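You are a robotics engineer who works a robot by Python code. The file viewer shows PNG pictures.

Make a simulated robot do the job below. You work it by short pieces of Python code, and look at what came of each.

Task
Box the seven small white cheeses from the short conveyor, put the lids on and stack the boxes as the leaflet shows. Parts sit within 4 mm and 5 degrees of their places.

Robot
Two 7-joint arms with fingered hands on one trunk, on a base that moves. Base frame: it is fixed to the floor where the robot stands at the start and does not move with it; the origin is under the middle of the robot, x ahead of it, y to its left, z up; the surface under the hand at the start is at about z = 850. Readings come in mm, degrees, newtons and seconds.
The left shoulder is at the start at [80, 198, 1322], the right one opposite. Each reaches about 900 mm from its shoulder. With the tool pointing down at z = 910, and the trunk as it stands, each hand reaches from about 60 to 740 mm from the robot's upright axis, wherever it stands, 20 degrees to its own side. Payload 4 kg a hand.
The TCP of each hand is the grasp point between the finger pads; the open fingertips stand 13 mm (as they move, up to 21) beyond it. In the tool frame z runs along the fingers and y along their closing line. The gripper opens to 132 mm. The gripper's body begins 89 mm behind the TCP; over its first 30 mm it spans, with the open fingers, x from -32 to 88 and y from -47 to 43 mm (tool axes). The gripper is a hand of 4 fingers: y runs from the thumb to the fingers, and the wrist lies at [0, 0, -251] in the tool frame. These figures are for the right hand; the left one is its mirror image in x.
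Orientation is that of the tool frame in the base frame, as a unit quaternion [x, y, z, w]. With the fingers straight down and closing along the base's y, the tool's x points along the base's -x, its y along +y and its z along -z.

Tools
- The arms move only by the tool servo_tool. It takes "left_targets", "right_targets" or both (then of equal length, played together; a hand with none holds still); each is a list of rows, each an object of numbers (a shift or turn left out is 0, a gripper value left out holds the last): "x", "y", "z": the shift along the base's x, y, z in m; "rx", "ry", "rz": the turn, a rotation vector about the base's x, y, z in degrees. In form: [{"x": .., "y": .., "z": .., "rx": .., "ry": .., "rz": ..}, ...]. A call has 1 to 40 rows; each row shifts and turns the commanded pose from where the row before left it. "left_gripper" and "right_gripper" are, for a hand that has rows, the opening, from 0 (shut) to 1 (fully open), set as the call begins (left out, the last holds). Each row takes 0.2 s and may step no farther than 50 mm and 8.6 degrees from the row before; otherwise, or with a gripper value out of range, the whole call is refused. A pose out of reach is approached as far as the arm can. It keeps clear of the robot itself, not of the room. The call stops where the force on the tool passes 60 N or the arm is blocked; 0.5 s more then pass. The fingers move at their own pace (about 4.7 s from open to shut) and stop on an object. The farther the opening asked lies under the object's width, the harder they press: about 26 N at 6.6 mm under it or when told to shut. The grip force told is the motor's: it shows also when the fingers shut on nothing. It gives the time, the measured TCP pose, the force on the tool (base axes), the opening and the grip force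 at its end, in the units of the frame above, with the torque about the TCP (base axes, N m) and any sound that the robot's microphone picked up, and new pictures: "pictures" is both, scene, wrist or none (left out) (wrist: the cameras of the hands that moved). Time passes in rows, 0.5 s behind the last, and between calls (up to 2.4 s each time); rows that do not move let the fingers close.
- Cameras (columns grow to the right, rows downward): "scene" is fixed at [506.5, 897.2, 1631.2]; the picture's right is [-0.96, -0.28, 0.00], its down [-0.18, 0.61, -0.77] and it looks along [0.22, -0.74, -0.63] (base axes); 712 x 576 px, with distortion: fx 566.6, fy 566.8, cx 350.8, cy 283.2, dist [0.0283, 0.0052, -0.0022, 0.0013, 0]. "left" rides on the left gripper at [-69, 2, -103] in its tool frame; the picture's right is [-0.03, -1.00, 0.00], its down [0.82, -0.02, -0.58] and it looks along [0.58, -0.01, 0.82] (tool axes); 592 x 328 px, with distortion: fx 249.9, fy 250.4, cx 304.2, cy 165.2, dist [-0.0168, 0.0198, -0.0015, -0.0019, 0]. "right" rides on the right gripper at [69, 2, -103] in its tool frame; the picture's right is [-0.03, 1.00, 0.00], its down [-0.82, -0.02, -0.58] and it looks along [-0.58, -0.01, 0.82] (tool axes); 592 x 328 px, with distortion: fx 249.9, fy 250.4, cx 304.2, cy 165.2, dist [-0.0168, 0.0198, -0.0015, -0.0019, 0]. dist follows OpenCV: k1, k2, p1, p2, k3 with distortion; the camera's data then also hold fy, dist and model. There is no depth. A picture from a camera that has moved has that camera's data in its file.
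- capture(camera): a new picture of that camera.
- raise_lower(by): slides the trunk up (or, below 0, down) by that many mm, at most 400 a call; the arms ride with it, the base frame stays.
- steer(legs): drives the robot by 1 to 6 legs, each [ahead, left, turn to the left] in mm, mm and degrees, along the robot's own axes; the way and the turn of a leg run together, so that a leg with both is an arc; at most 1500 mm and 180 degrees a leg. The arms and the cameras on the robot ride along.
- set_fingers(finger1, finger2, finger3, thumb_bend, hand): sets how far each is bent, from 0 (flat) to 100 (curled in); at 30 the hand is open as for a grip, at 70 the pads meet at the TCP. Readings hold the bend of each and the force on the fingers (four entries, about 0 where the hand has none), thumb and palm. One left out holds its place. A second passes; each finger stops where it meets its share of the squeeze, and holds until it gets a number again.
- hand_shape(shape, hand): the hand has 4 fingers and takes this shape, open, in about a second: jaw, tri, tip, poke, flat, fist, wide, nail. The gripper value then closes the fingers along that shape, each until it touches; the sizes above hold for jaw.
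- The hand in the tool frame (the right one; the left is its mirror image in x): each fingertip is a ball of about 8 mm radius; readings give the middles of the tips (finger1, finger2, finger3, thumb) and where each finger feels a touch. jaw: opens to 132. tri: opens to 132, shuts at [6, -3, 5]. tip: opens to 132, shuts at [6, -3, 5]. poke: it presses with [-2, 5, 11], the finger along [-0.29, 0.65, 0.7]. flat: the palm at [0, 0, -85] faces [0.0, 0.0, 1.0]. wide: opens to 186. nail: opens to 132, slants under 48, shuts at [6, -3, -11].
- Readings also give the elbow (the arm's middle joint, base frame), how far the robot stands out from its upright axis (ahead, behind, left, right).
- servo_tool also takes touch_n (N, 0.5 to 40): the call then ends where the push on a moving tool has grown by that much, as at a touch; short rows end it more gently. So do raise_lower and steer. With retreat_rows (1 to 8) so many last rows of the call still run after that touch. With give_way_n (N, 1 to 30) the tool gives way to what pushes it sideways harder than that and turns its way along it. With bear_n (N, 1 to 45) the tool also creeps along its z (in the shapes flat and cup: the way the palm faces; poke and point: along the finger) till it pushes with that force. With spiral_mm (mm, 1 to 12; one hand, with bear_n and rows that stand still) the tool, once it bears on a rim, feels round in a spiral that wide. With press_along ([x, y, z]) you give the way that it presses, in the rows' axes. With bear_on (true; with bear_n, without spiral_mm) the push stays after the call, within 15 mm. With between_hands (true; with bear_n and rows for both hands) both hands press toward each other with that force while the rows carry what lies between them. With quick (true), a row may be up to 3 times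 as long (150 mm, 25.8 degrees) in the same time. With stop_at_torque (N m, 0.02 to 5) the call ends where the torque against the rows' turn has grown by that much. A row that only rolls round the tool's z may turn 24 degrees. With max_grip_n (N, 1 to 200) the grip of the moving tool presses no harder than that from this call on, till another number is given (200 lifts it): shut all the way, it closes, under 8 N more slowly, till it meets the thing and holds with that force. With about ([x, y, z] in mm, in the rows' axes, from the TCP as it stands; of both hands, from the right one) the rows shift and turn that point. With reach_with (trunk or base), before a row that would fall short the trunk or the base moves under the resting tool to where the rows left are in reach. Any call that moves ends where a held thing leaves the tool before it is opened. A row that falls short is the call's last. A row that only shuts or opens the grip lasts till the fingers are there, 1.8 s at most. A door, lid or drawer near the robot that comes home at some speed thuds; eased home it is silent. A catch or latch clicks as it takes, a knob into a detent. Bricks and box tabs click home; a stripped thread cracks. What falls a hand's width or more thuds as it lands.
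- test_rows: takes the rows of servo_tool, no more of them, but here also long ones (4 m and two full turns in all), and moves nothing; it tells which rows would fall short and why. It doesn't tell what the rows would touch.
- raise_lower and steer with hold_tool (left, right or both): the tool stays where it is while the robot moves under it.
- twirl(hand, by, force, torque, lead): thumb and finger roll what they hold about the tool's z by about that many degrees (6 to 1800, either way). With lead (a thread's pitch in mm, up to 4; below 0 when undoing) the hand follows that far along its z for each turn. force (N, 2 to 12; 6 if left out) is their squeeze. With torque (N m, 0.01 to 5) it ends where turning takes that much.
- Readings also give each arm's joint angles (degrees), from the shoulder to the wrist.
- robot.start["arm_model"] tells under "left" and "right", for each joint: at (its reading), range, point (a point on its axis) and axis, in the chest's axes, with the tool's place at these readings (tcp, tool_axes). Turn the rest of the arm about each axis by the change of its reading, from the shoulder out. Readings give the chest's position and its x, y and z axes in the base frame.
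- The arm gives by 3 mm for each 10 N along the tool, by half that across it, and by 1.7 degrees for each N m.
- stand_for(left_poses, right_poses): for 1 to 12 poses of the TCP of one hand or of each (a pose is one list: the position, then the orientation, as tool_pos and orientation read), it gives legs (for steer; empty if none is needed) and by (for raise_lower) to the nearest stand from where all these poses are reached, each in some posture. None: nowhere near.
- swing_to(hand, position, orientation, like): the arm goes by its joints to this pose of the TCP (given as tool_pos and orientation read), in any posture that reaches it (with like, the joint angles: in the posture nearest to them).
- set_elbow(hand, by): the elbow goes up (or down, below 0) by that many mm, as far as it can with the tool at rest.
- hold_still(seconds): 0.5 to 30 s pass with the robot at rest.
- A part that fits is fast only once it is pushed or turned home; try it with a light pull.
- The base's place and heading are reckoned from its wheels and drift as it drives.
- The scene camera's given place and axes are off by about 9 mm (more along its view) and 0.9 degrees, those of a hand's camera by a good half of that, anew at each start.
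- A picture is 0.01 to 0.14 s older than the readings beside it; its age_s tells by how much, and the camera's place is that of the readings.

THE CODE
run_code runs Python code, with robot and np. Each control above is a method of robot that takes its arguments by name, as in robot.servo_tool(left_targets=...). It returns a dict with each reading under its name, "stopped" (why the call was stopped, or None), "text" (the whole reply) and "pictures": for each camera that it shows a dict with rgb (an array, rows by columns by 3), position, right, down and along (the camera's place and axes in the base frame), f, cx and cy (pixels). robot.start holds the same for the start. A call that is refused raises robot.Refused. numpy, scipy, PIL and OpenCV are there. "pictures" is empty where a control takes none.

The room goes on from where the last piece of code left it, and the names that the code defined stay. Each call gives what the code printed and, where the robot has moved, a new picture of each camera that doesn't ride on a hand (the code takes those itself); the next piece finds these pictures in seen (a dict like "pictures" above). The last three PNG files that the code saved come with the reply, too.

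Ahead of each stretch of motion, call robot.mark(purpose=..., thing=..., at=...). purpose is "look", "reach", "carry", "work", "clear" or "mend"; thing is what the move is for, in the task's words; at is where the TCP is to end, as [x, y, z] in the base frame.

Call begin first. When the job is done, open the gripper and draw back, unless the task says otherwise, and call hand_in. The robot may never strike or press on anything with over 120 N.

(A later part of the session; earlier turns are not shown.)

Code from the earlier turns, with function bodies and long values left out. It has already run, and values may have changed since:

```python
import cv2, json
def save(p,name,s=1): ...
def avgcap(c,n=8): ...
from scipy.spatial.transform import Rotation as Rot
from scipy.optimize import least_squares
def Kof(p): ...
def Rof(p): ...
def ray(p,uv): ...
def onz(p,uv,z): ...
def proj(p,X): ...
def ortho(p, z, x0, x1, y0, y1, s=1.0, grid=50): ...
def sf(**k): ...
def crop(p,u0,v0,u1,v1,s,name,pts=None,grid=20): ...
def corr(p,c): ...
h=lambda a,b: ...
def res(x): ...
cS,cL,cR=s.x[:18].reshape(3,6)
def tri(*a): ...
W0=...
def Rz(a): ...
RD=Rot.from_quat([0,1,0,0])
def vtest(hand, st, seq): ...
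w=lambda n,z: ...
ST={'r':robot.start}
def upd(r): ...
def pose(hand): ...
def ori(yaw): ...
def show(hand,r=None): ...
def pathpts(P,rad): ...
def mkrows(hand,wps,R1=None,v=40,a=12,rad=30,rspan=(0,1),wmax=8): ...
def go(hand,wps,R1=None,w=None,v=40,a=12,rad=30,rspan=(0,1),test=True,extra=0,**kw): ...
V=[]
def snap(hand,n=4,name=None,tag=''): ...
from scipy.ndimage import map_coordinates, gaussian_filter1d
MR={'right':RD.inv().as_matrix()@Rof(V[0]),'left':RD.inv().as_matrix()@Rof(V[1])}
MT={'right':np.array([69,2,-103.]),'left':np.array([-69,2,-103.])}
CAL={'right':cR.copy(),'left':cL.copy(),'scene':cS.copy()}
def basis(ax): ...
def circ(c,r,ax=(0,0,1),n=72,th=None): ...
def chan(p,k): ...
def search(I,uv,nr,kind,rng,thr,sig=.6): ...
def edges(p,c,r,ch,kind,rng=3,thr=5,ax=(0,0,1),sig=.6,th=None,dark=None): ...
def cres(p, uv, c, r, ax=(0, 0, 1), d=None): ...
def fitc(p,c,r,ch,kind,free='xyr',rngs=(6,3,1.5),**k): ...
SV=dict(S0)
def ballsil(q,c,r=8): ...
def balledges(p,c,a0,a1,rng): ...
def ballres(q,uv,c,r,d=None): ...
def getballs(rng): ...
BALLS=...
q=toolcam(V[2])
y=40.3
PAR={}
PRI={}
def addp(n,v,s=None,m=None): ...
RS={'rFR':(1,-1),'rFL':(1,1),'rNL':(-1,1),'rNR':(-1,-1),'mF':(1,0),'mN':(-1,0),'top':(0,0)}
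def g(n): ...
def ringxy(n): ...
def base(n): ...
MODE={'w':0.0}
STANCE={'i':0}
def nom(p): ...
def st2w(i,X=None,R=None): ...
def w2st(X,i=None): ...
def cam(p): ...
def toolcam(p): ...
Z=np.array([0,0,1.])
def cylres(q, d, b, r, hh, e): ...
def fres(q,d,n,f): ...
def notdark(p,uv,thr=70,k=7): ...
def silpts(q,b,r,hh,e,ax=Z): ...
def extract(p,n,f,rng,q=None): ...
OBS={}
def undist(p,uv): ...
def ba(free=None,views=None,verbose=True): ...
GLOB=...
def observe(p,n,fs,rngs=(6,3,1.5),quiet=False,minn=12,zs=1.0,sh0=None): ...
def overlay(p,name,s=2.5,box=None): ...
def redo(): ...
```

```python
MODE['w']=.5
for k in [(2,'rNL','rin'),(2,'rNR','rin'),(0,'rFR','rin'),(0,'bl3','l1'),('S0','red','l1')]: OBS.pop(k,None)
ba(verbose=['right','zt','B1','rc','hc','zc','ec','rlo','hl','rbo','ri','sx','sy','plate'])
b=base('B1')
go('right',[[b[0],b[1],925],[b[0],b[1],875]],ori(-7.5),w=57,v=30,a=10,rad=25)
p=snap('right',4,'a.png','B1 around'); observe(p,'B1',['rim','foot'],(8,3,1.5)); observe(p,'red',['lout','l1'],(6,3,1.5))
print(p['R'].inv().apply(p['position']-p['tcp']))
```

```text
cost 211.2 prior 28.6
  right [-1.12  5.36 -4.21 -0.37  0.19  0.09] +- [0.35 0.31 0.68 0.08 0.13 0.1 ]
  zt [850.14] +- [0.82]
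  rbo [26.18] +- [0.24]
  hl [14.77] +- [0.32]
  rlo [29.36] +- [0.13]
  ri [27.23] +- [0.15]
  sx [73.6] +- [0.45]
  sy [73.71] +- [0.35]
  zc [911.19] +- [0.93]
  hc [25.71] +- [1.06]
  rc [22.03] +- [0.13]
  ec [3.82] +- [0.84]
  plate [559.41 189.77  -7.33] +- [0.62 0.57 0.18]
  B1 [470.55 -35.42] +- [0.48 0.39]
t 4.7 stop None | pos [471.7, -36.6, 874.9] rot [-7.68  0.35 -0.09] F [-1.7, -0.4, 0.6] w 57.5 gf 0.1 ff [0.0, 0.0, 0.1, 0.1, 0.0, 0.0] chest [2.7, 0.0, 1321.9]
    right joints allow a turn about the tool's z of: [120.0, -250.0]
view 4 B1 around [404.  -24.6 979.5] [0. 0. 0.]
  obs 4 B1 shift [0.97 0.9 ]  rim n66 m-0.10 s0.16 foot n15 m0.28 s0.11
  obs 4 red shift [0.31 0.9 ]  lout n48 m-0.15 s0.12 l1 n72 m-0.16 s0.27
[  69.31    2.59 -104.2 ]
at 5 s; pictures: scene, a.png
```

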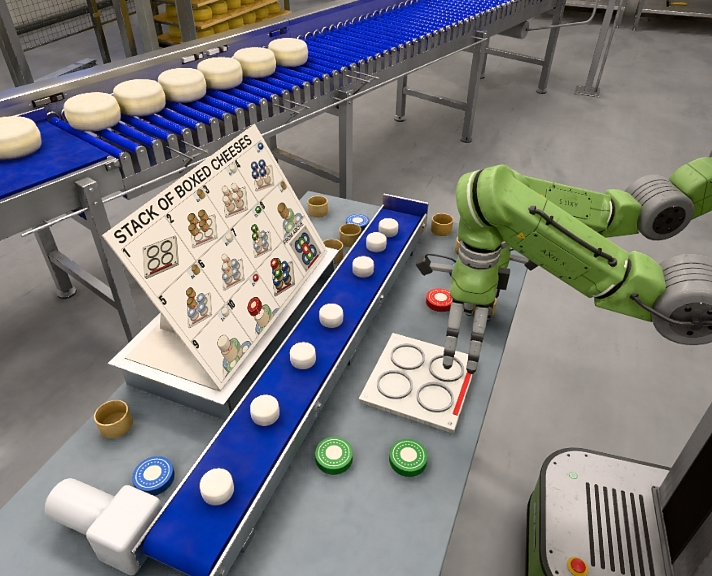

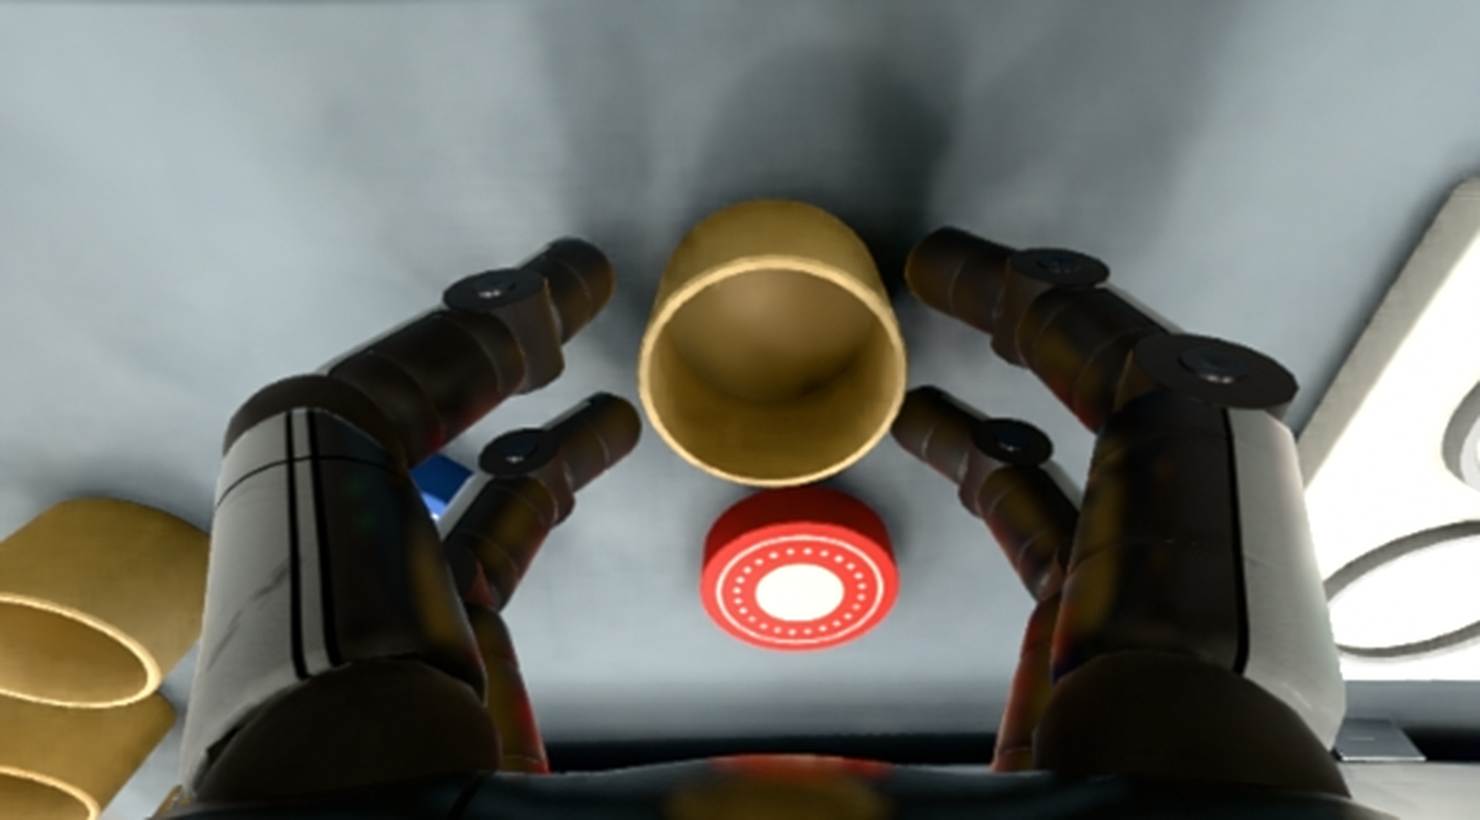

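```python
observe(p,'B2',['rim','foot'],(6,3,1.5)); observe(p,'B3',['rim'],(6,3,1.5))
for w_ in(0,1,.5):
    MODE['w']=w_; ba(verbose=['right','zt','hb','rbm','rbo','hl','v0','v2','v4','B1'])
def intool(p,X):
    q=cam(p); t=toolcam(p); M=Rof(t)@Rof(q).T
    return M@(np.array(X)-q['position'])+t['position']
print(intool(p,base('B1')),intool(p,base('B1')+Z*g('hb')))
crop(p,245,70,375,205,9,'a.png')
# finger knuckles in the tool frame
t=toolcam(p)
for uv,x in[((490/2.5,290/2.5),27),((1058/2.5,266/2.5),27),((1215/2.5,367/2.5),29)]:
    d=ray(t,uv)[0]; print(t['position']+d*(x-t['position'][0])/d[0])
```

```text
obs 4 B2 shift [0.95 0.28]  rim n42 m-0.02 s0.13 foot n15 m0.19 s0.18
  obs 4 B3 shift [0.01 0.59]  rim n17 m-0.00 s0.03
cost 253.6 prior 39.4
  right [-1.38  5.16 -4.42 -0.45  0.28  0.18] +- [0.26 0.29 0.67 0.06 0.09 0.1 ]
  zt [849.9] +- [0.74]
  hb [32.92] +- [0.24]
  rbm [25.05] +- [0.05]
  rbo [26.18] +- [0.16]
  hl [14.93] +- [0.23]
  B1 [470.54 -34.85] +- [0.43 0.32]
  v0 [ 0.61  0.01 -0.56  0.    0.06 -0.03] +- [0.38 0.39 0.36 0.05 0.05 0.05]
  v2 [-0.15  0.28  0.05 -0.   -0.02 -0.  ] +- [0.34 0.32 0.34 0.06 0.05 0.05]
  v4 [-0.95 -0.08  0.3   0.01 -0.05  0.03] +- [0.3  0.29 0.33 0.05 0.05 0.04]
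cost 250.2 prior 36.1
  right [-1.59  5.21 -4.18 -0.44  0.37  0.06] +- [0.26 0.29 0.67 0.06 0.09 0.1 ]
  zt [850.65] +- [0.73]
  hb [32.95] +- [0.24]
  rbm [25.03] +- [0.05]
  rbo [26.14] +- [0.16]
  hl [14.86] +- [0.23]
  B1 [471.05 -35.19] +- [0.44 0.32]
  v0 [-0.41  0.22 -0.17  0.01  0.06 -0.03] +- [0.38 0.39 0.36 0.05 0.05 0.05]
  v2 [ 0.35  0.24 -0.06 -0.   -0.02 -0.  ] +- [0.34 0.32 0.34 0.06 0.05 0.05]
  v4 [-0.29 -0.78  0.04 -0.   -0.05  0.05] +- [0.3  0.29 0.33 0.05 0.05 0.04]
cost 248.0 prior 34.7
  right [-1.48  5.19 -4.3  -0.45  0.32  0.12] +- [0.26 0.29 0.67 0.06 0.09 0.1 ]
  zt [850.28] +- [0.74]
  hb [32.93] +- [0.24]
  rbm [25.04] +- [0.05]
  rbo [26.16] +- [0.16]
  hl [14.89] +- [0.23]
  B1 [470.79 -35.02] +- [0.43 0.32]
  v0 [ 0.1   0.11 -0.37  0.    0.06 -0.03] +- [0.38 0.39 0.36 0.05 0.05 0.05]
  v2 [ 0.1   0.26 -0.   -0.   -0.02 -0.  ] +- [0.34 0.32 0.34 0.06 0.05 0.05]
  v4 [-0.62 -0.43  0.17  0.01 -0.05  0.04] +- [0.3  0.29 0.33 0.05 0.05 0.04]
[ 0.26  1.81 25.39] [ 0.43  1.76 -7.55]
[ 27.   -41.9  -19.37]
[ 27.    47.84 -15.27]
[ 29.    51.75 -49.49]
at 5 s; pictures: a.png
```

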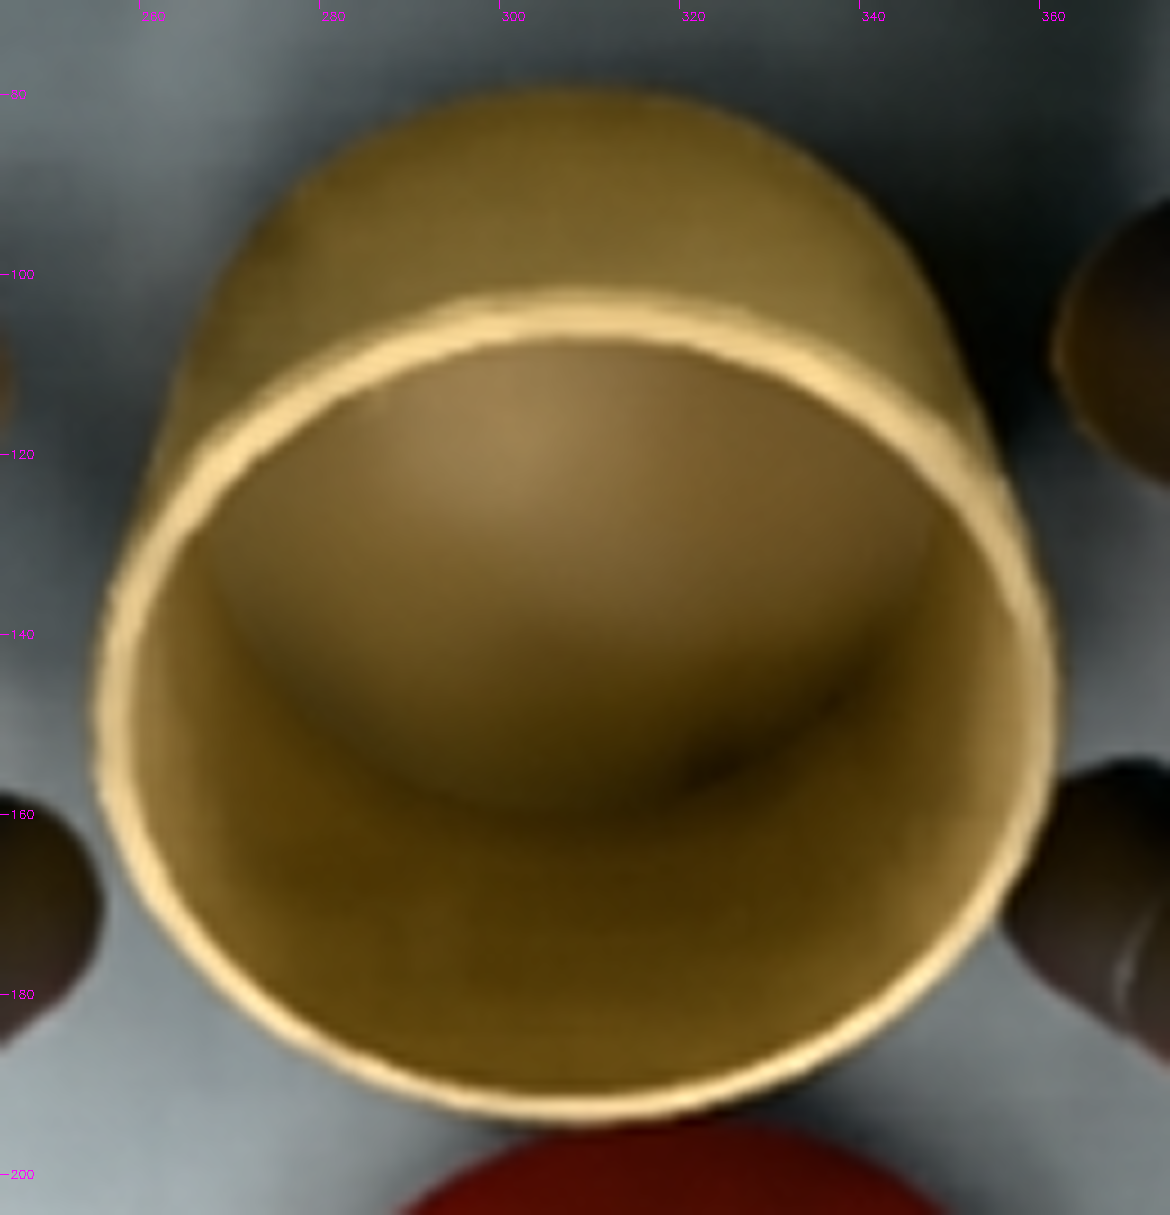

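```python
def grip(hand,w,n=3,shift=(0,0,0),**kw):
    s=np.array(shift)/1000
    rows=[dict(x=float(s[0]),y=float(s[1]),z=float(s[2]))]+[dict(x=0.)]*(n-1)
    r=upd(robot.servo_tool(**{hand+'_targets':rows,hand+'_gripper':w/132},**kw)); show(hand,r); print('   tips',r[hand+'_fingertips']); return r
grip('right',0,4,(0,1.5,0),max_grip_n=10)
p=snap('right',4,'a.png','B1 held')
def vtest(hand,st,seq,up=0):
    p,R=pose(hand); y=(R*RD.inv()).as_euler('zyx',degrees=True)[0]; rows=[]
    for P,yaw in seq:
        Q=Rz(-st[2]).apply(np.array(P,float)-[st[0],st[1],up]); yy=yaw-st[2]
        d=(Q-p)/1000; rows.append(dict(x=d[0],y=d[1],z=d[2],rz=yy-y)); p=Q; y=yy
    r=robot.test_rows(**{hand+'_targets':rows}); return r['text'].split('\n')[0]
w=lambda n,z:list(base(n)[:2])+[z]
for st in[(270,50,25),(290,55,18)]:
  for a,b in [('B4','rFL'),('c1','rNR'),('B6','rNL'),('bl3','rFR'),('bl1','rNL')]:
    print(st,a,b,vtest('right',st,[(w('rFR',1000),-7),(w(a,1000),-7),(w(a,865),-7),(w(a,1000),-7),(w(b,1000),-7),(w(b,885),-7)],80))
```

```text
t 6.0 stop None | pos [470.4, -34.3, 873.7] rot [-7.68  0.35 -0.09] F [-0.2, -0.4, -0.1] w 37.2 gf 10.4 ff [7.5, 6.7, 7.3, 0.0, 6.7, 0.0] chest [2.6, 0.0, 1321.9]
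    left_mean force: [0.11, -0.07, -0.18]
    right_mean force: [-0.07, 0.02, -0.06]
    right_touch: [[16.0, 20.9, 5.9], [-15.7, 20.8, 5.7], [-16.6, -21.4, 5.2], [14.9, -20.2, 5.8]]
    right joints allow a turn about the tool's z of: [120.0, -250.0]
   tips [[18.1, 25.9, 4.0], [-18.0, 24.7, 5.1], [-17.5, -25.7, 4.4], [18.9, -24.7, 5.2]]
view 5 B1 held [402.6 -22.9 978.9] [0. 0. 0.]
(270, 50, 25) B4 rFL right hand would fall short: row 2 (row 2: the arm would meet the robot's body; short by 178.0 mm and 0.0 degrees; another posture of the arm reaches the last pose; with reach_with the robot looks for a place from which the rows are in reach)
(270, 50, 25) c1 rNR right hand would fall short: row 2, 3, 4, 5 (row 2: the arm would meet the robot's body; short by 173.0 mm and 0.0 degrees; another posture of the arm reaches the last pose; with reach_with the robot looks for a place from which the rows are in reach)
(270, 50, 25) B6 rNL right hand would fall short: row 2, 3, 4, 5 (row 2: the arm would meet the robot's body; short by 384.0 mm and 0.0 degrees; another posture of the arm reaches the last pose; with reach_with the robot looks for a place from which the rows are in reach)
(270, 50, 25) bl3 rFR every row is in reach
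(270, 50, 25) bl1 rNL right hand would fall short: row 2, 3, 4, 5 (row 2: the arm would meet the robot's body; short by 106.0 mm and 0.0 degrees; another posture of the arm reaches the last pose; with reach_with the robot looks for a place from which the rows are in reach)
(290, 55, 18) B4 rFL every row is in reach
(290, 55, 18) c1 rNR right hand would fall short: row 2, 3, 4, 5 (row 2: the arm would meet the robot's body; short by 134.0 mm and 0.0 degrees; another posture of the arm reaches the last pose; with reach_with the robot looks for a place from which the rows are in reach)
(290, 55, 18) B6 rNL every row is in reach
(290, 55, 18) bl3 rFR every row is in reach
(290, 55, 18) bl1 rNL right hand would fall short: row 2, 3, 4, 5 (row 2: the arm would meet the robot's body; short by 73.0 mm and 0.0 degrees; another posture of the arm reaches the last pose; with reach_with the robot looks for a place from which the rows are in reach)
at 6 s; pictures: scene, a.png
```

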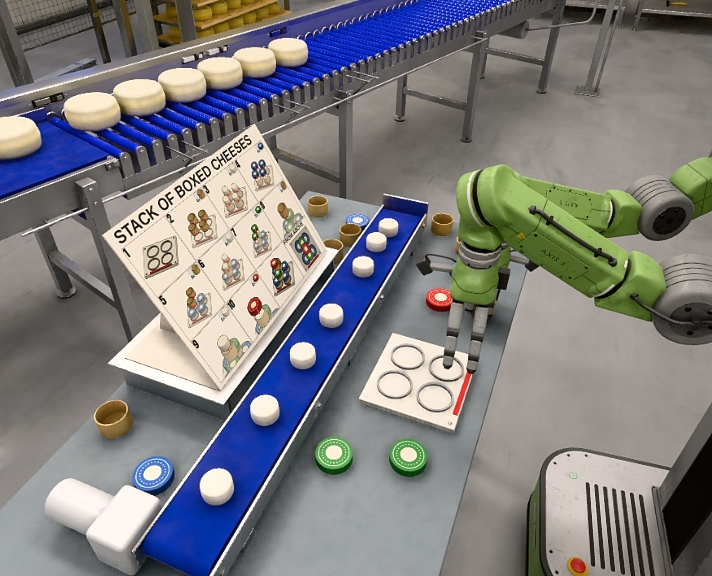

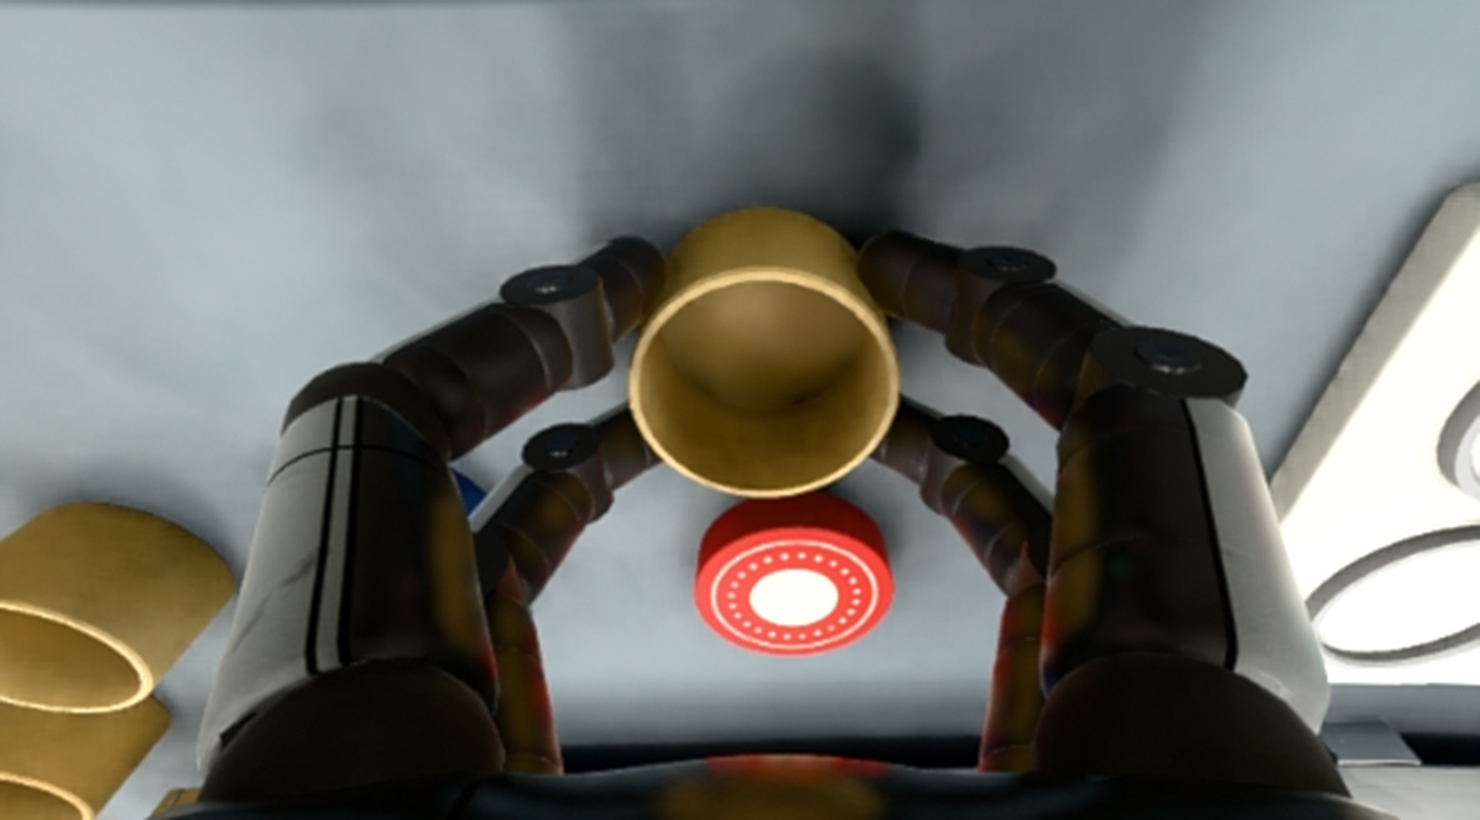

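```python
def short(t): 
    return 'ok' if 'every row' in t else t[t.find('short:')+6:t.find(' mm and')]
for st in[(290,55,18),(280,45,18),(295,45,12),(305,50,6)]:
  for a,b in [('B4','rFL'),('B5','rNL'),('bl2','rNL'),('c1','rNR'),('c2','rNR'),('c3','rNR'),('c5','rNL'),('B6','rNL'),('bl3','rFR')]:
    zz=940 if a[0]=='c' else 865
    print(st,a,b,short(vtest('right',st,[(w('rFR',950),-7),([710,50,990],-7),(w(a,990),-7),(w(a,zz),-7),(w(a,990),-7),([710,50,990],-7),(w(b,950),-7),(w(b,885),-7)],90)))
```

```text
(290, 55, 18) B4 rFL ok
(290, 55, 18) B5 rNL ok
(290, 55, 18) bl2 rNL ok
(290, 55, 18) c1 rNR  row 3 (row 3: the arm would meet the robot's body; short by 132.0
(290, 55, 18) c2 rNR  row 3 (row 3: the arm would meet the robot's body; short by 69.0
(290, 55, 18) c3 rNR ok
(290, 55, 18) c5 rNL ok
(290, 55, 18) B6 rNL ok
(290, 55, 18) bl3 rFR ok
(280, 45, 18) B4 rFL ok
(280, 45, 18) B5 rNL ok
(280, 45, 18) bl2 rNL ok
(280, 45, 18) c1 rNR  row 3 (row 3: the arm would meet the robot's body; short by 123.0
(280, 45, 18) c2 rNR ok
(280, 45, 18) c3 rNR ok
(280, 45, 18) c5 rNL ok
(280, 45, 18) B6 rNL ok
(280, 45, 18) bl3 rFR ok
(295, 45, 12) B4 rFL  row 7 (row 7: the arm would meet the other arm; short by 5.0
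(295, 45, 12) B5 rNL  row 7, 8 (row 7: the arm would meet the other arm; short by 38.0
(295, 45, 12) bl2 rNL  row 7, 8 (row 7: the arm would meet the other arm; short by 38.0
(295, 45, 12) c1 rNR  row 3 (row 3: the arm would meet the robot's body; short by 80.0
(295, 45, 12) c2 rNR ok
(295, 45, 12) c3 rNR ok
(295, 45, 12) c5 rNL  row 4, 5, 7, 8 (row 4: the arm would meet the other arm; short by 39.0
(295, 45, 12) B6 rNL  row 7, 8 (row 7: the arm would meet the other arm; short by 41.0
(295, 45, 12) bl3 rFR ok
(305, 50, 6) B4 rFL  row 7, 8 (row 7: the arm would meet the other arm; short by 43.0
(305, 50, 6) B5 rNL  row 7, 8 (row 7: the arm would meet the other arm; short by 71.0
(305, 50, 6) bl2 rNL  row 7, 8 (row 7: the arm would meet the other arm; short by 72.0
(305, 50, 6) c1 rNR  row 3 (row 3: the arm would meet the robot's body; short by 43.0
(305, 50, 6) c2 rNR ok
(305, 50, 6) c3 rNR ok
(305, 50, 6) c5 rNL  row 3, 4, 5, 7, 8 (row 3: the arm would meet the other arm; short by 40.0
(305, 50, 6) B6 rNL  row 7, 8 (row 7: the arm would meet the other arm; short by 74.0
(305, 50, 6) bl3 rFR ok
at 6 s; pictures: scene
```

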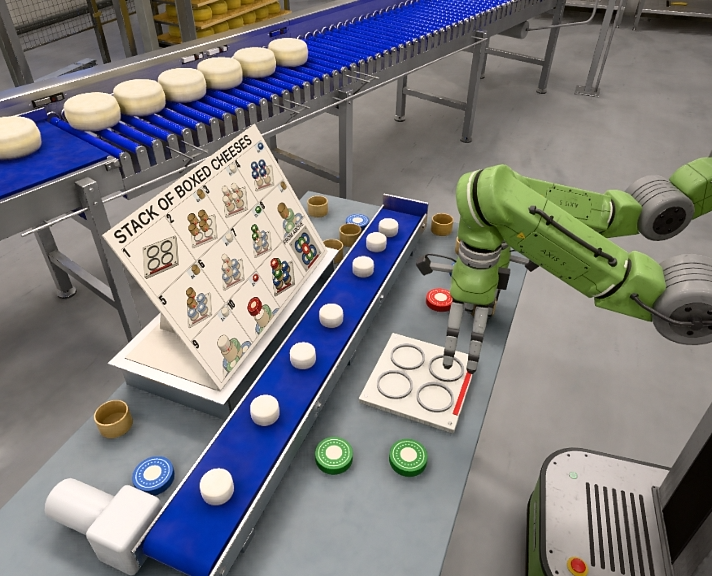

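```python
st=(280,52,19)
T=np.r_[ringxy('rFL')+[15,-2],945]
robot.mark(purpose='carry',thing='box',at=list(np.r_[ringxy('rFL'),886].round()))
show('right',upd(robot.raise_lower(by=90)))
Q=Rz(-st[2]).apply(T-[st[0],st[1],0]); print(Q)
go('right',[Q],ori(-7.4-st[2]))
p=snap('right',4,'a.png','B1 lifted')
```

```text
t 7.6 stop None | pos [470.7, -34.7, 964.3] rot [-7.68  0.35 -0.09] F [0.1, -0.2, -0.1] w 35.8 gf 9.8 ff [9.5, 7.6, 10.5, 0.0, 7.7, 0.1] chest [3.2, -0.3, 1408.5]
    right_touch: [[16.1, 19.7, 5.9], [-16.2, 20.4, 5.3], [-16.2, -20.6, 5.0], [16.5, -20.2, 3.8]]
[372.23  49.22 945.  ]
t 9.4 stop None | pos [372.0, 50.1, 945.1] rot [-26.49  -0.05   0.22] F [-0.1, 0.0, 0.2] w 34.7 gf 10.3 ff [10.3, 7.9, 10.9, 0.1, 6.0, 0.1] chest [2.8, -0.0, 1408.6]
    right_touch: [[15.8, 20.4, 4.1], [-14.4, 20.6, 9.3], [-16.1, -21.2, 4.9], [17.1, -20.9, 3.8]]
    right joints allow a turn about the tool's z of: [80.0, -290.0]
view 6 B1 lifted [ 311.5   81.1 1049.5] [0. 0. 0.]
at 9 s; pictures: scene, a.png
```

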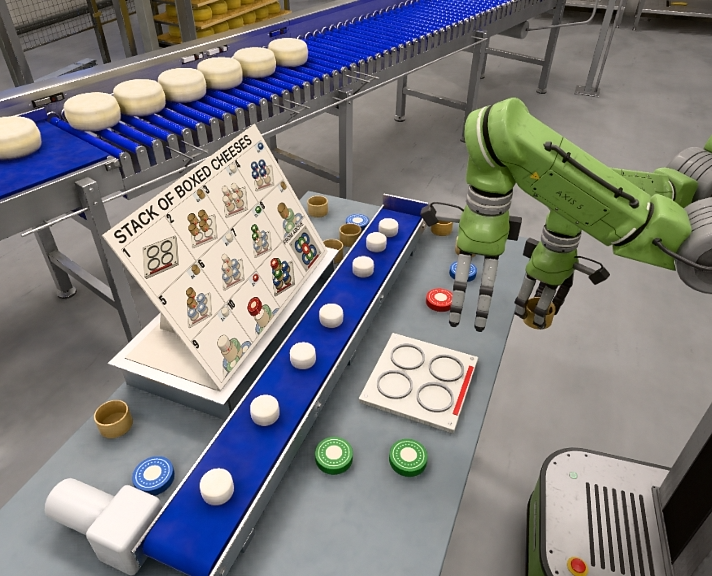

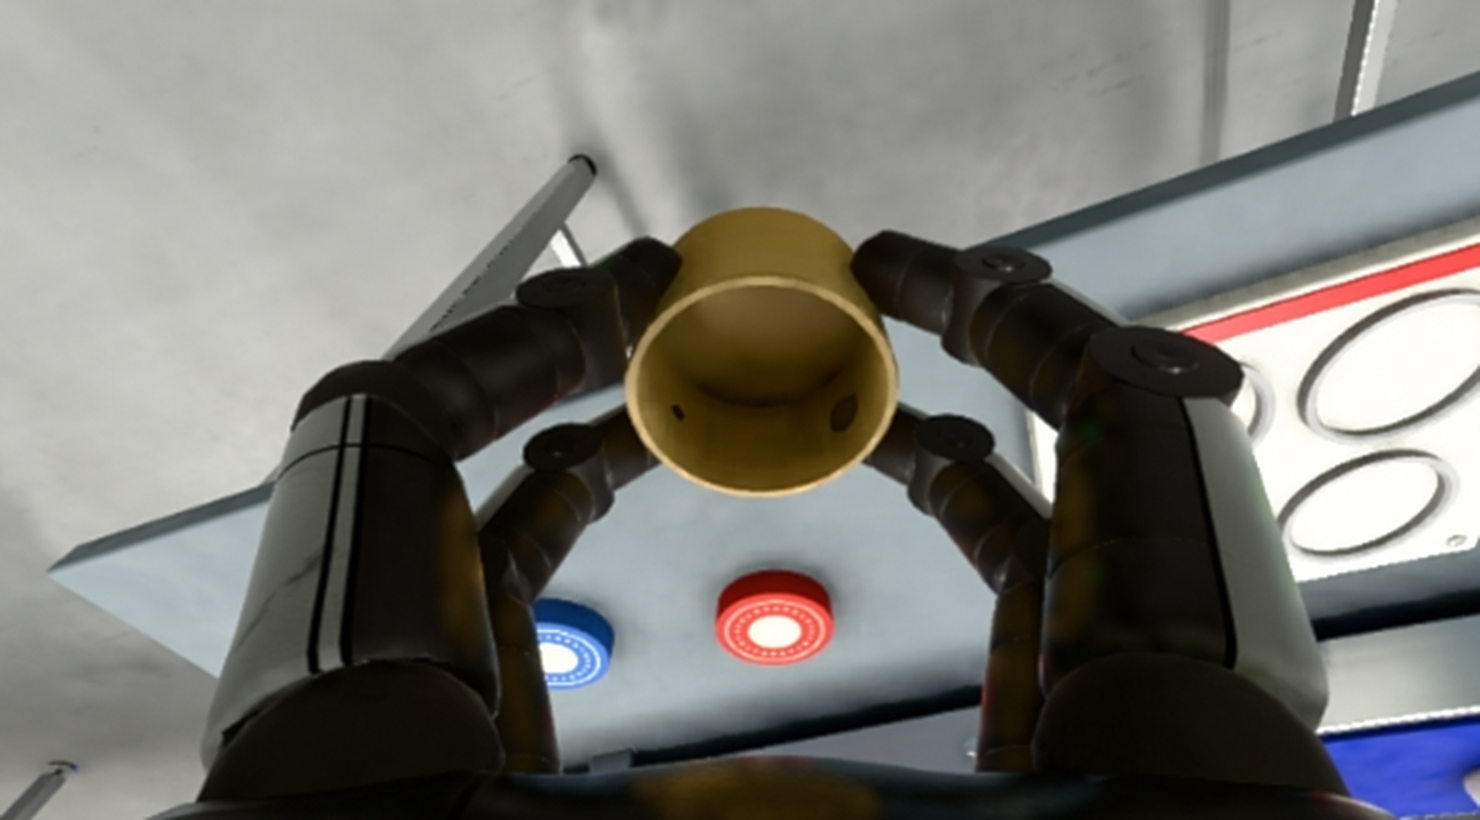

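```python
def axof(t): 
    return Rot.from_rotvec(np.radians([t[0],t[1],0])).apply([0,0,-1.])
HELD={}
def heldbox(p,x0=None,name=None):
    # pose of the held box in the tool frame: bottom centre, tilt about tool x,y
    q=toolcam(p); sg=1 if p['hand']=='right' else -1
    x=np.array([0,0,24,0,0.]) if x0 is None else np.array(x0,float); az=0 if sg>0 else 180
    for rng in(7,4,2,1.5):
        ax=axof(x[3:]); b=x[:3]
        u1=edges(q,b+ax*g('hb'),g('rbm'),'rg','ridge',rng,5,ax=ax,sig=2.)
        u2=edges(q,b,g('rbo'),'yel','fall',rng,5,ax=ax,th=az+np.arange(-50,51,4.))
        d1,d2=ray(q,u1),ray(q,u2)
        F=lambda x:np.r_[cres(q,None,x[:3]+axof(x[3:])*g('hb'),g('rbm'),axof(x[3:]),d1),cres(q,None,x[:3],g('rbo'),axof(x[3:]),d2),x[3:]/50]
        s=least_squares(F,x,loss='soft_l1',f_scale=.4); x=s.x
    print('held box',x,'n',len(u1),len(u2),'rms',np.std(s.fun).round(2))
    if name: crop(p,230,60,380,215,7,name,[u1,u2])
    return x
for v in V[4:7]: heldbox(v,name='a.png')
print(ST['r']['right_fingertips'],ST['r']['right_bend'])
```

```text
held box [ 0.42  1.87 25.3  -0.19 -0.15] n 72 26 rms 0.16
held box [-0.78  0.16 23.25 -0.27 -0.11] n 72 26 rms 0.17
held box [-0.34 -0.51 22.53  0.24  1.35] n 72 25 rms 0.2
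[[18.8, 25.5, 3.8], [-17.6, 22.2, 3.5], [-17.5, -25.7, 4.4], [17.7, -21.7, 3.5]] [60.0, 62.0, 60.0, 60.0]
at 9 s; pictures: a.png
```

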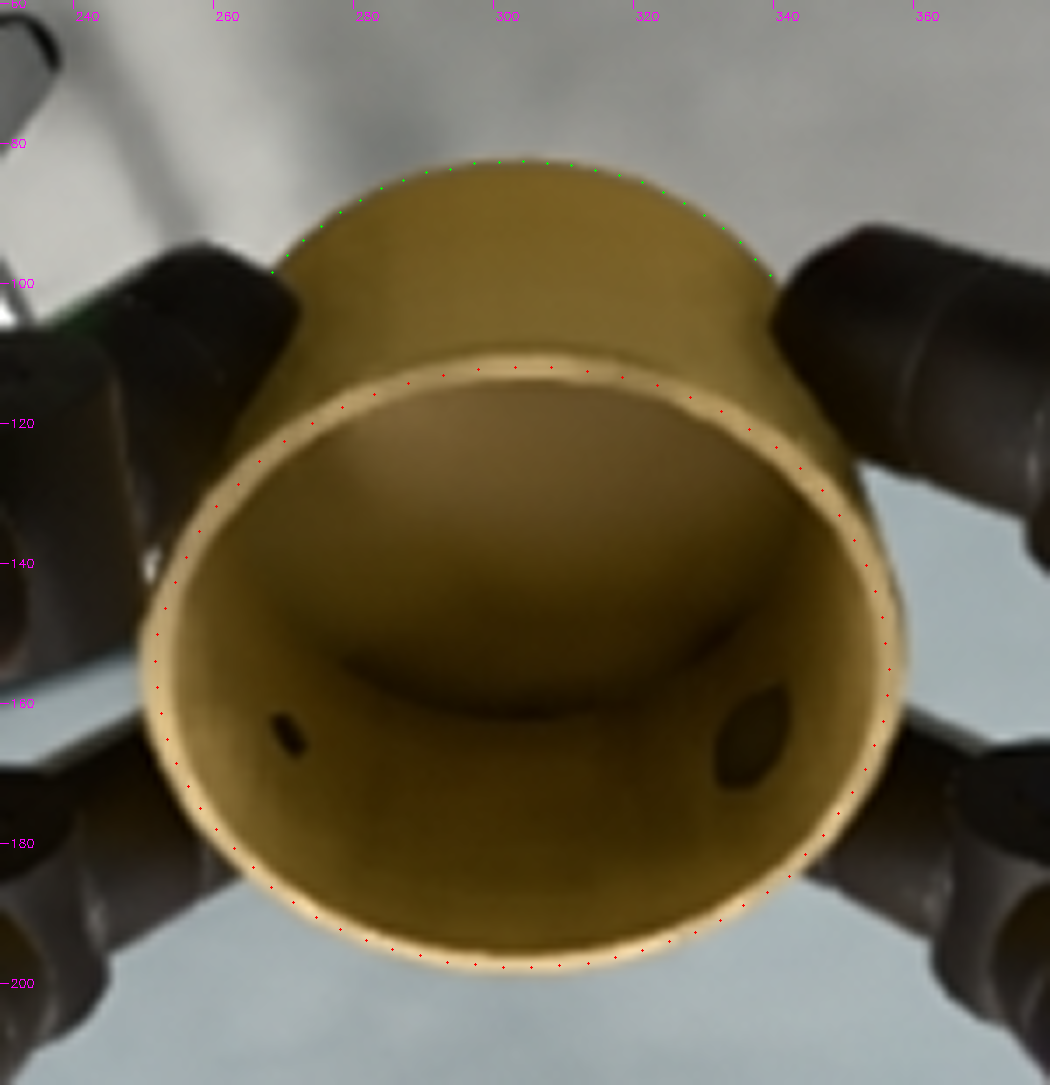

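```python
r=upd(robot.servo_tool(right_targets=[dict(x=0.)],max_grip_n=4)); show('right',r); print(r['right_fingertips'])
p=snap('right',2,None,'B1 eased'); heldbox(p,name='a.png')
```

```text
t 10.1 stop None | pos [372.5, 50.0, 945.0] rot [-26.35   0.01   0.47] F [0.5, -0.6, -0.5] w 34.4 gf 4.8 ff [5.9, 2.8, 6.3, 0.0, 1.9, 0.0] chest [2.7, -0.1, 1408.6]
    left_mean force: [0.0, 0.04, 0.14]
    right_mean force: [0.02, -0.13, -0.01]
    right_touch: [[16.6, 19.9, 5.1], [-15.8, 20.4, 6.4], [-16.6, -21.0, 4.2], [17.1, -19.4, 4.6]]
    right joints allow a turn about the tool's z of: [80.0, -290.0]
[[18.0, 25.3, 5.2], [-18.5, 23.0, 5.4], [-17.5, -25.7, 4.4], [18.8, -23.2, 5.1]]
view 7 B1 eased [ 312.4   81.9 1050.5] [0. 0. 0.]
held box [-0.54 -0.5  22.92 -0.26  0.76] n 72 25 rms 0.24
at 10 s; pictures: scene, a.png
```

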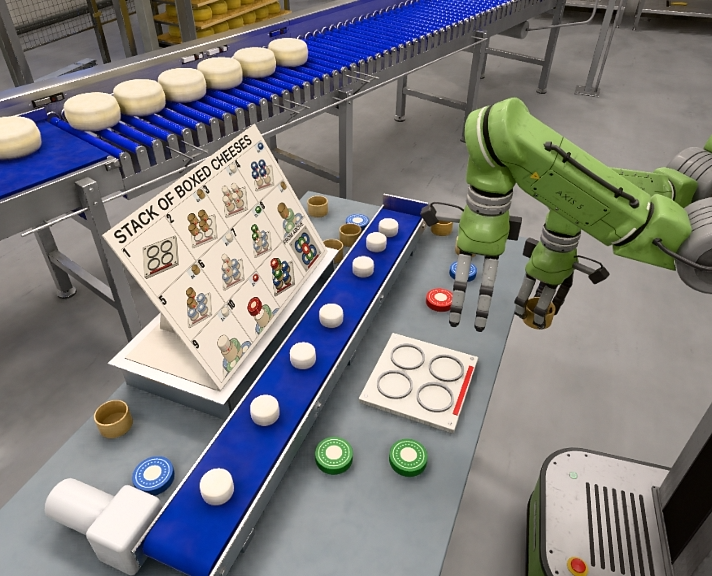

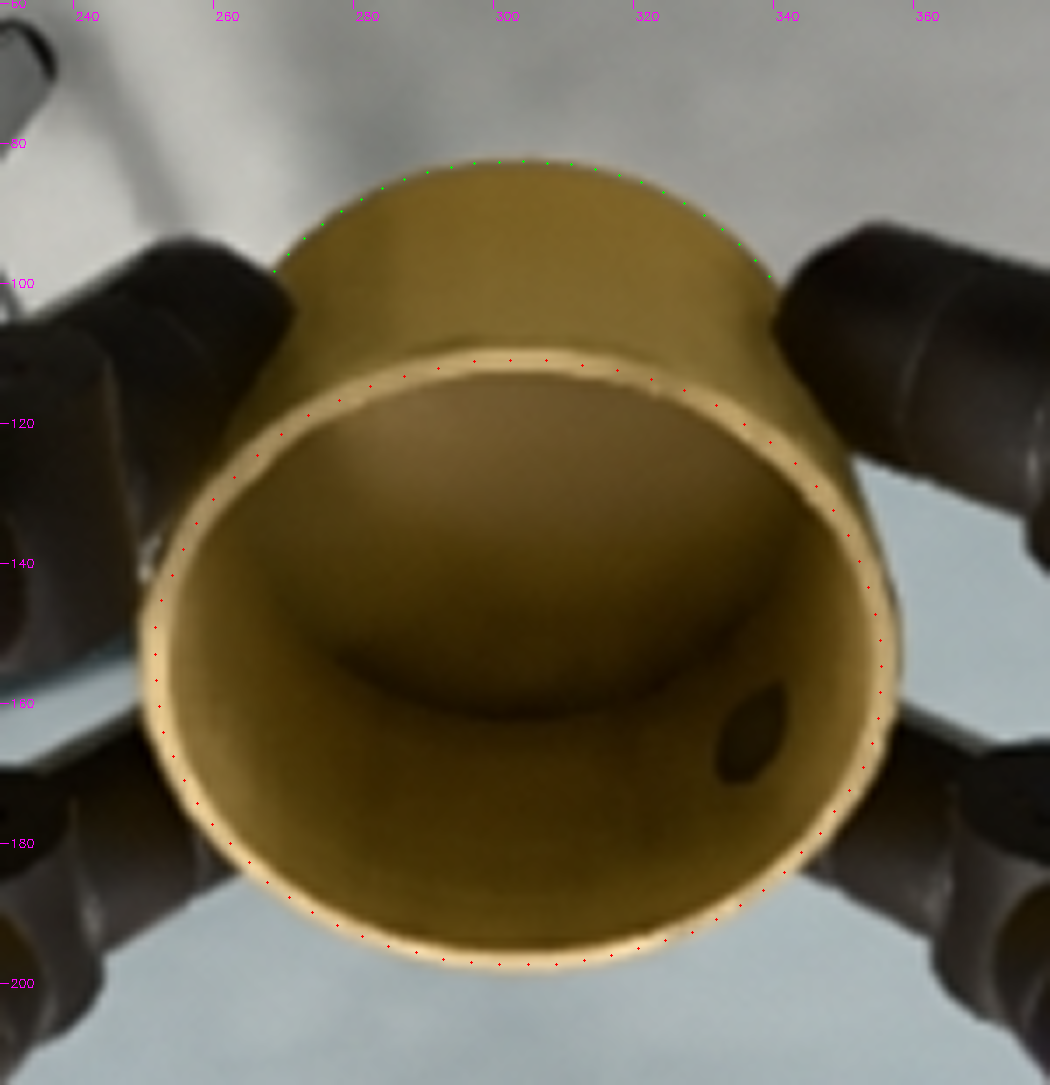

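```python
S1=avgcap('scene',4); S1['hand']='scene'; S1['id']='S1'
for n in['red','bl1']: observe(S1,n,['lout','l1'],(3,2,1.5)); observe(V[7],n,['lout','l1'],(4,2,1.5))
observe(V[6],'red',['lout','l1'],(4,2,1.5)); observe(V[5],'red',['lout','l1'],(4,2,1.5))
for w_ in(0,1,.5):
    MODE['w']=w_; ba(verbose=['right','zt','v0','v2','v4','v5','v6','v7'])
def arcleg(dx,dy,dth,head=0):
    a=np.radians(dth); k=(a/2)/np.sin(a/2) if abs(a)>1e-6 else 1
    v=Rz(-head-dth/2).apply([dx,dy,0])*k; return [float(v[0]),float(v[1]),float(dth)]
leg=arcleg(280,52,19); print(leg)
r=upd(robot.steer(legs=[leg])); show('right',r); print(r['robot x, y, heading'],r['left_tool_pos'],r['right_fingertips'])
STANCE['i']=1; addp('st1',[0,0,0],[20,20,2])
_snap=snap
def snap(hand,n=4,name=None,tag=''):
    p=_snap(hand,n,name,tag); p['st']=STANCE['i']; return p
p=snap('right',4,'a.png','B1 over ring'); heldbox(p)
```

```text
0.7929459919891801
  obs S1 red shift [ 0.39 -0.08]  lout n47 m-0.08 s0.12 l1 n54 m0.05 s0.26
  obs 7 red shift [1.11 0.75]  lout n56 m-0.04 s0.07 l1 n71 m0.03 s0.13
  obs S1 bl1 shift [0.42 0.04]  lout n25 m0.04 s0.12 l1 n43 m0.16 s0.21
  obs 7 bl1 shift [0.94 0.73]  lout n32 m0.03 s0.10 l1 n39 m0.00 s0.19
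  obs 6 red shift [-1.31  0.92]  lout n56 m-0.22 s0.08 l1 n69 m-0.07 s0.18
  obs 5 red shift [-0.61  0.97]  lout n46 m-0.16 s0.12 l1 n72 m-0.10 s0.22
cost 319.7 prior 48.5
  right [-1.28  5.1  -4.48 -0.49  0.24  0.17] +- [0.23 0.28 0.66 0.05 0.07 0.08]
  zt [849.56] +- [0.67]
  v0 [ 0.78  0.11 -0.76  0.02  0.08 -0.05] +- [0.36 0.36 0.33 0.05 0.05 0.05]
  v2 [-0.2   0.53 -0.19  0.   -0.01  0.01] +- [0.27 0.24 0.3  0.06 0.05 0.05]
  v4 [-0.95  0.11  0.01  0.03 -0.03  0.05] +- [0.24 0.22 0.27 0.05 0.05 0.04]
  v7 [-0.22 -0.12 -0.03 -0.03  0.01  0.01] +- [0.36 0.32 0.34 0.05 0.05 0.05]
  v6 [ 0.31 -0.05  0.56 -0.02 -0.04  0.  ] +- [0.38 0.33 0.36 0.06 0.06 0.06]
  v5 [-0.29 -0.51  0.24 -0.   -0.02 -0.01] +- [0.29 0.24 0.29 0.06 0.06 0.06]
cost 322.1 prior 49.9
  right [-1.45  5.19 -4.08 -0.46  0.3   0.09] +- [0.23 0.28 0.66 0.05 0.07 0.08]
  zt [850.58] +- [0.67]
  v0 [-0.42  0.4  -0.14  0.03  0.07 -0.05] +- [0.36 0.36 0.33 0.05 0.05 0.05]
  v2 [ 0.33  0.6  -0.05  0.   -0.03  0.01] +- [0.27 0.24 0.3  0.06 0.05 0.05]
  v4 [-0.3  -0.51  0.07  0.01 -0.04  0.06] +- [0.24 0.22 0.27 0.05 0.05 0.04]
  v7 [-0.73 -0.56 -0.69 -0.03  0.05 -0.02] +- [0.36 0.32 0.34 0.05 0.05 0.05]
  v6 [ 0.47  0.26  0.66 -0.02 -0.05  0.02] +- [0.38 0.33 0.36 0.06 0.06 0.06]
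  v5 [ 0.24 -0.6  -0.05 -0.   -0.   -0.01] +- [0.29 0.24 0.29 0.06 0.06 0.06]
cost 314.6 prior 44.1
  right [-1.37  5.14 -4.28 -0.47  0.27  0.13] +- [0.23 0.28 0.66 0.05 0.07 0.08]
  zt [850.07] +- [0.67]
  v0 [ 0.18  0.26 -0.45  0.02  0.08 -0.05] +- [0.36 0.36 0.33 0.05 0.05 0.05]
  v2 [ 0.07  0.57 -0.12  0.   -0.02  0.01] +- [0.27 0.24 0.3  0.06 0.05 0.05]
  v4 [-0.63 -0.2   0.04  0.02 -0.03  0.05] +- [0.24 0.22 0.27 0.05 0.05 0.04]
  v7 [-0.48 -0.34 -0.36 -0.03  0.03 -0.  ] +- [0.36 0.32 0.34 0.05 0.05 0.05]
  v6 [ 0.39  0.1   0.61 -0.02 -0.04  0.01] +- [0.38 0.33 0.36 0.06 0.06 0.06]
  v5 [-0.03 -0.55  0.1  -0.   -0.01 -0.01] +- [0.29 0.24 0.29 0.06 0.06 0.06]
[286.05131736884283, 5.096843057406275, 19.0]
t 13.0 stop None | pos [619.6, 222.0, 945.9] rot [-7.57  0.21  0.24] F [-1.0, 1.0, -0.1] w 36.9 gf 4.3 ff [4.8, 4.6, 5.6, 0.1, 4.7, 0.0] chest [286.8, 56.6, 1408.4]
    right_touch: [[14.9, 21.9, 5.1], [-15.4, 21.5, 4.7], [-15.1, -20.9, 4.2], [14.6, -20.9, 5.2]]
[282.3, 56.3, 19.0] [692.0, 390.5, 1076.4] [[18.6, 26.3, 4.8], [-17.3, 25.8, 3.8], [-17.5, -25.7, 4.4], [19.3, -26.5, 5.1]]
view 8 B1 over ring [ 552.7  233.4 1051. ] [0. 0. 0.]
held box [-0.7  -0.04 23.4   0.07  0.26] n 72 26 rms 0.17
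at 13 s; pictures: scene, a.png
```

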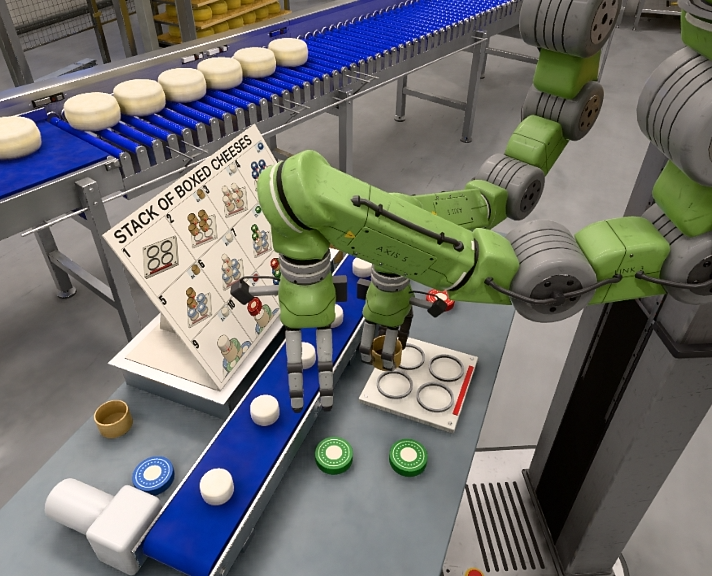

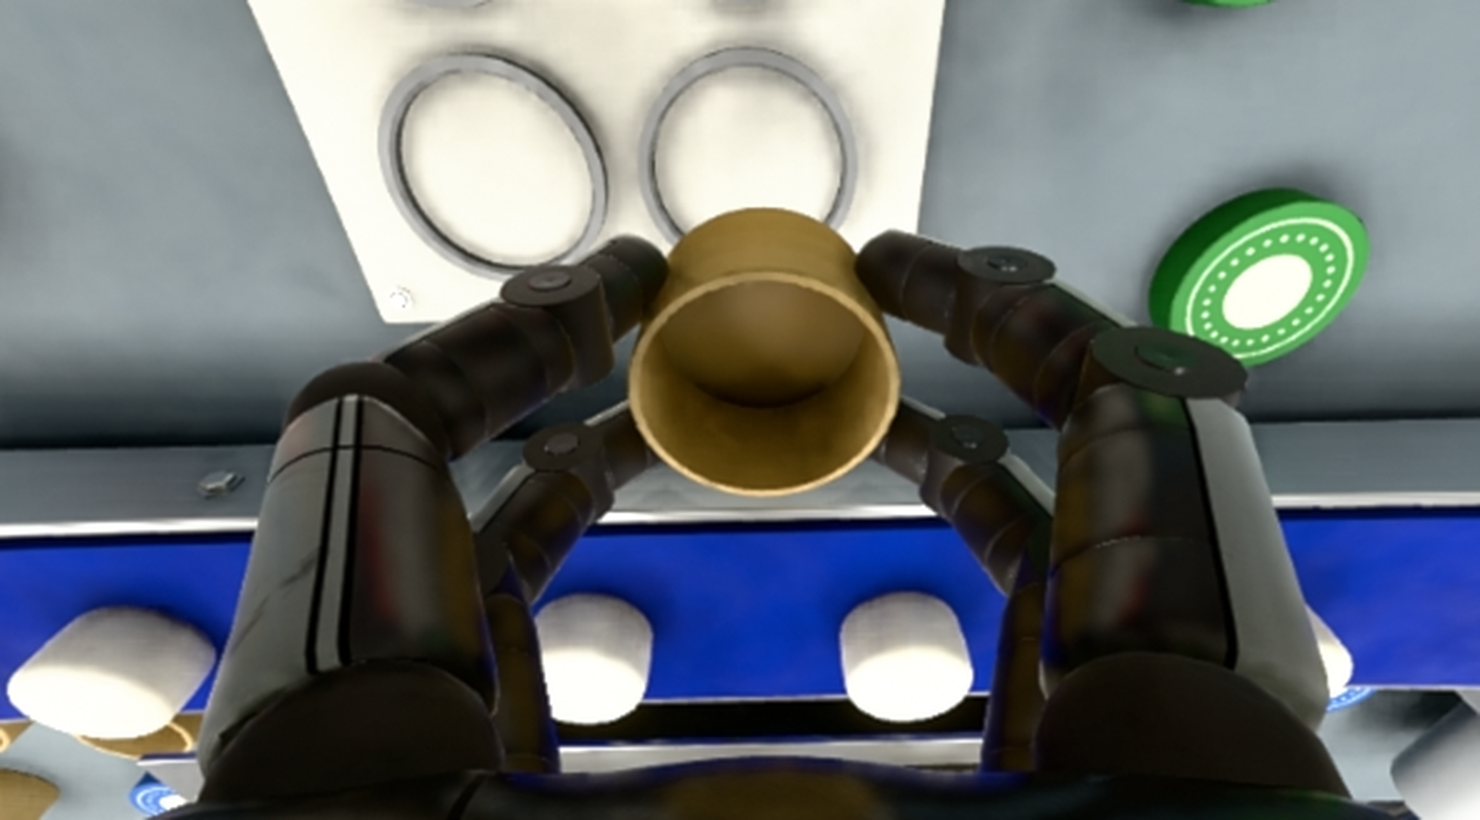

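```python
p=V[8]
observe(p,'g2',['lout','l1'],(10,4,1.5))
for n in['c3','c4','c5']: observe(p,n,['sil'],(10,4,1.5))
ba(free=['st1'])
for n in['rFL','rFR']: observe(p,n,['rin','rout'],(3,2,1.5))
ba(verbose=['right','st1','v8','zt','zp','hr','ri','ro','sx','sy','plate','zc','hc','rc','ec','hl','rlo'])
q=cam(p)
crop(p,140,5,360,125,7,'a.png',[OBS[k][1] for k in OBS if k[0]==8])
crop(p,140,5,360,125,7,'b.png')
crop(p,200,225,400,300,7,'c.png',[OBS[k][1] for k in OBS if k[0]==8])
```

```text
obs 8 g2 shift [2.23 3.9 ]  lout n45 m0.20 s0.08 l1 n60 m0.18 s0.19
  obs 8 c3 shift [ 1.55 -2.78]  sil n36 m0.08 s0.26
  obs 8 c4 shift [1.89 0.47]  sil n35 m0.01 s0.13
  obs 8 c5 shift [2.55 1.84]  sil n47 m0.13 s0.22
cost 557.2 prior 0.2
  st1 [-0.31 -4.88  0.62] +- [0.13 0.11 0.04]
  obs 8 rFL shift [ 1.25 -1.18]  rin n12 m-0.75 s0.34 rout n17 m1.38 s0.38
  obs 8 rFR shift [ 1.13 -1.38]  rin n24 m0.37 s0.23 rout n21 m1.00 s0.30
cost 381.7 prior 56.9
  right [-1.34  5.14 -4.11 -0.47  0.25  0.16] +- [0.23 0.28 0.64 0.05 0.07 0.08]
  zt [850.25] +- [0.65]
  hl [14.75] +- [0.16]
  rlo [29.34] +- [0.09]
  zp [864.7] +- [0.78]
  hr [0.36] +- [0.51]
  ri [27.05] +- [0.12]
  ro [31.71] +- [0.2]
  sx [74.31] +- [0.37]
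  sy [73.33] +- [0.25]
  zc [911.88] +- [0.78]
  hc [24.93] +- [0.93]
  rc [22.] +- [0.1]
  ec [3.32] +- [0.76]
  plate [560.16 190.22  -7.39] +- [0.51 0.44 0.15]
  st1 [-0.52 -3.79  0.43] +- [0.77 0.75 0.1 ]
  v8 [-0.   -0.   -1.4   0.01  0.04  0.  ] +- [0.5  0.5  0.28 0.05 0.06 0.06]
at 13 s; pictures: a.png, b.png, c.png
```

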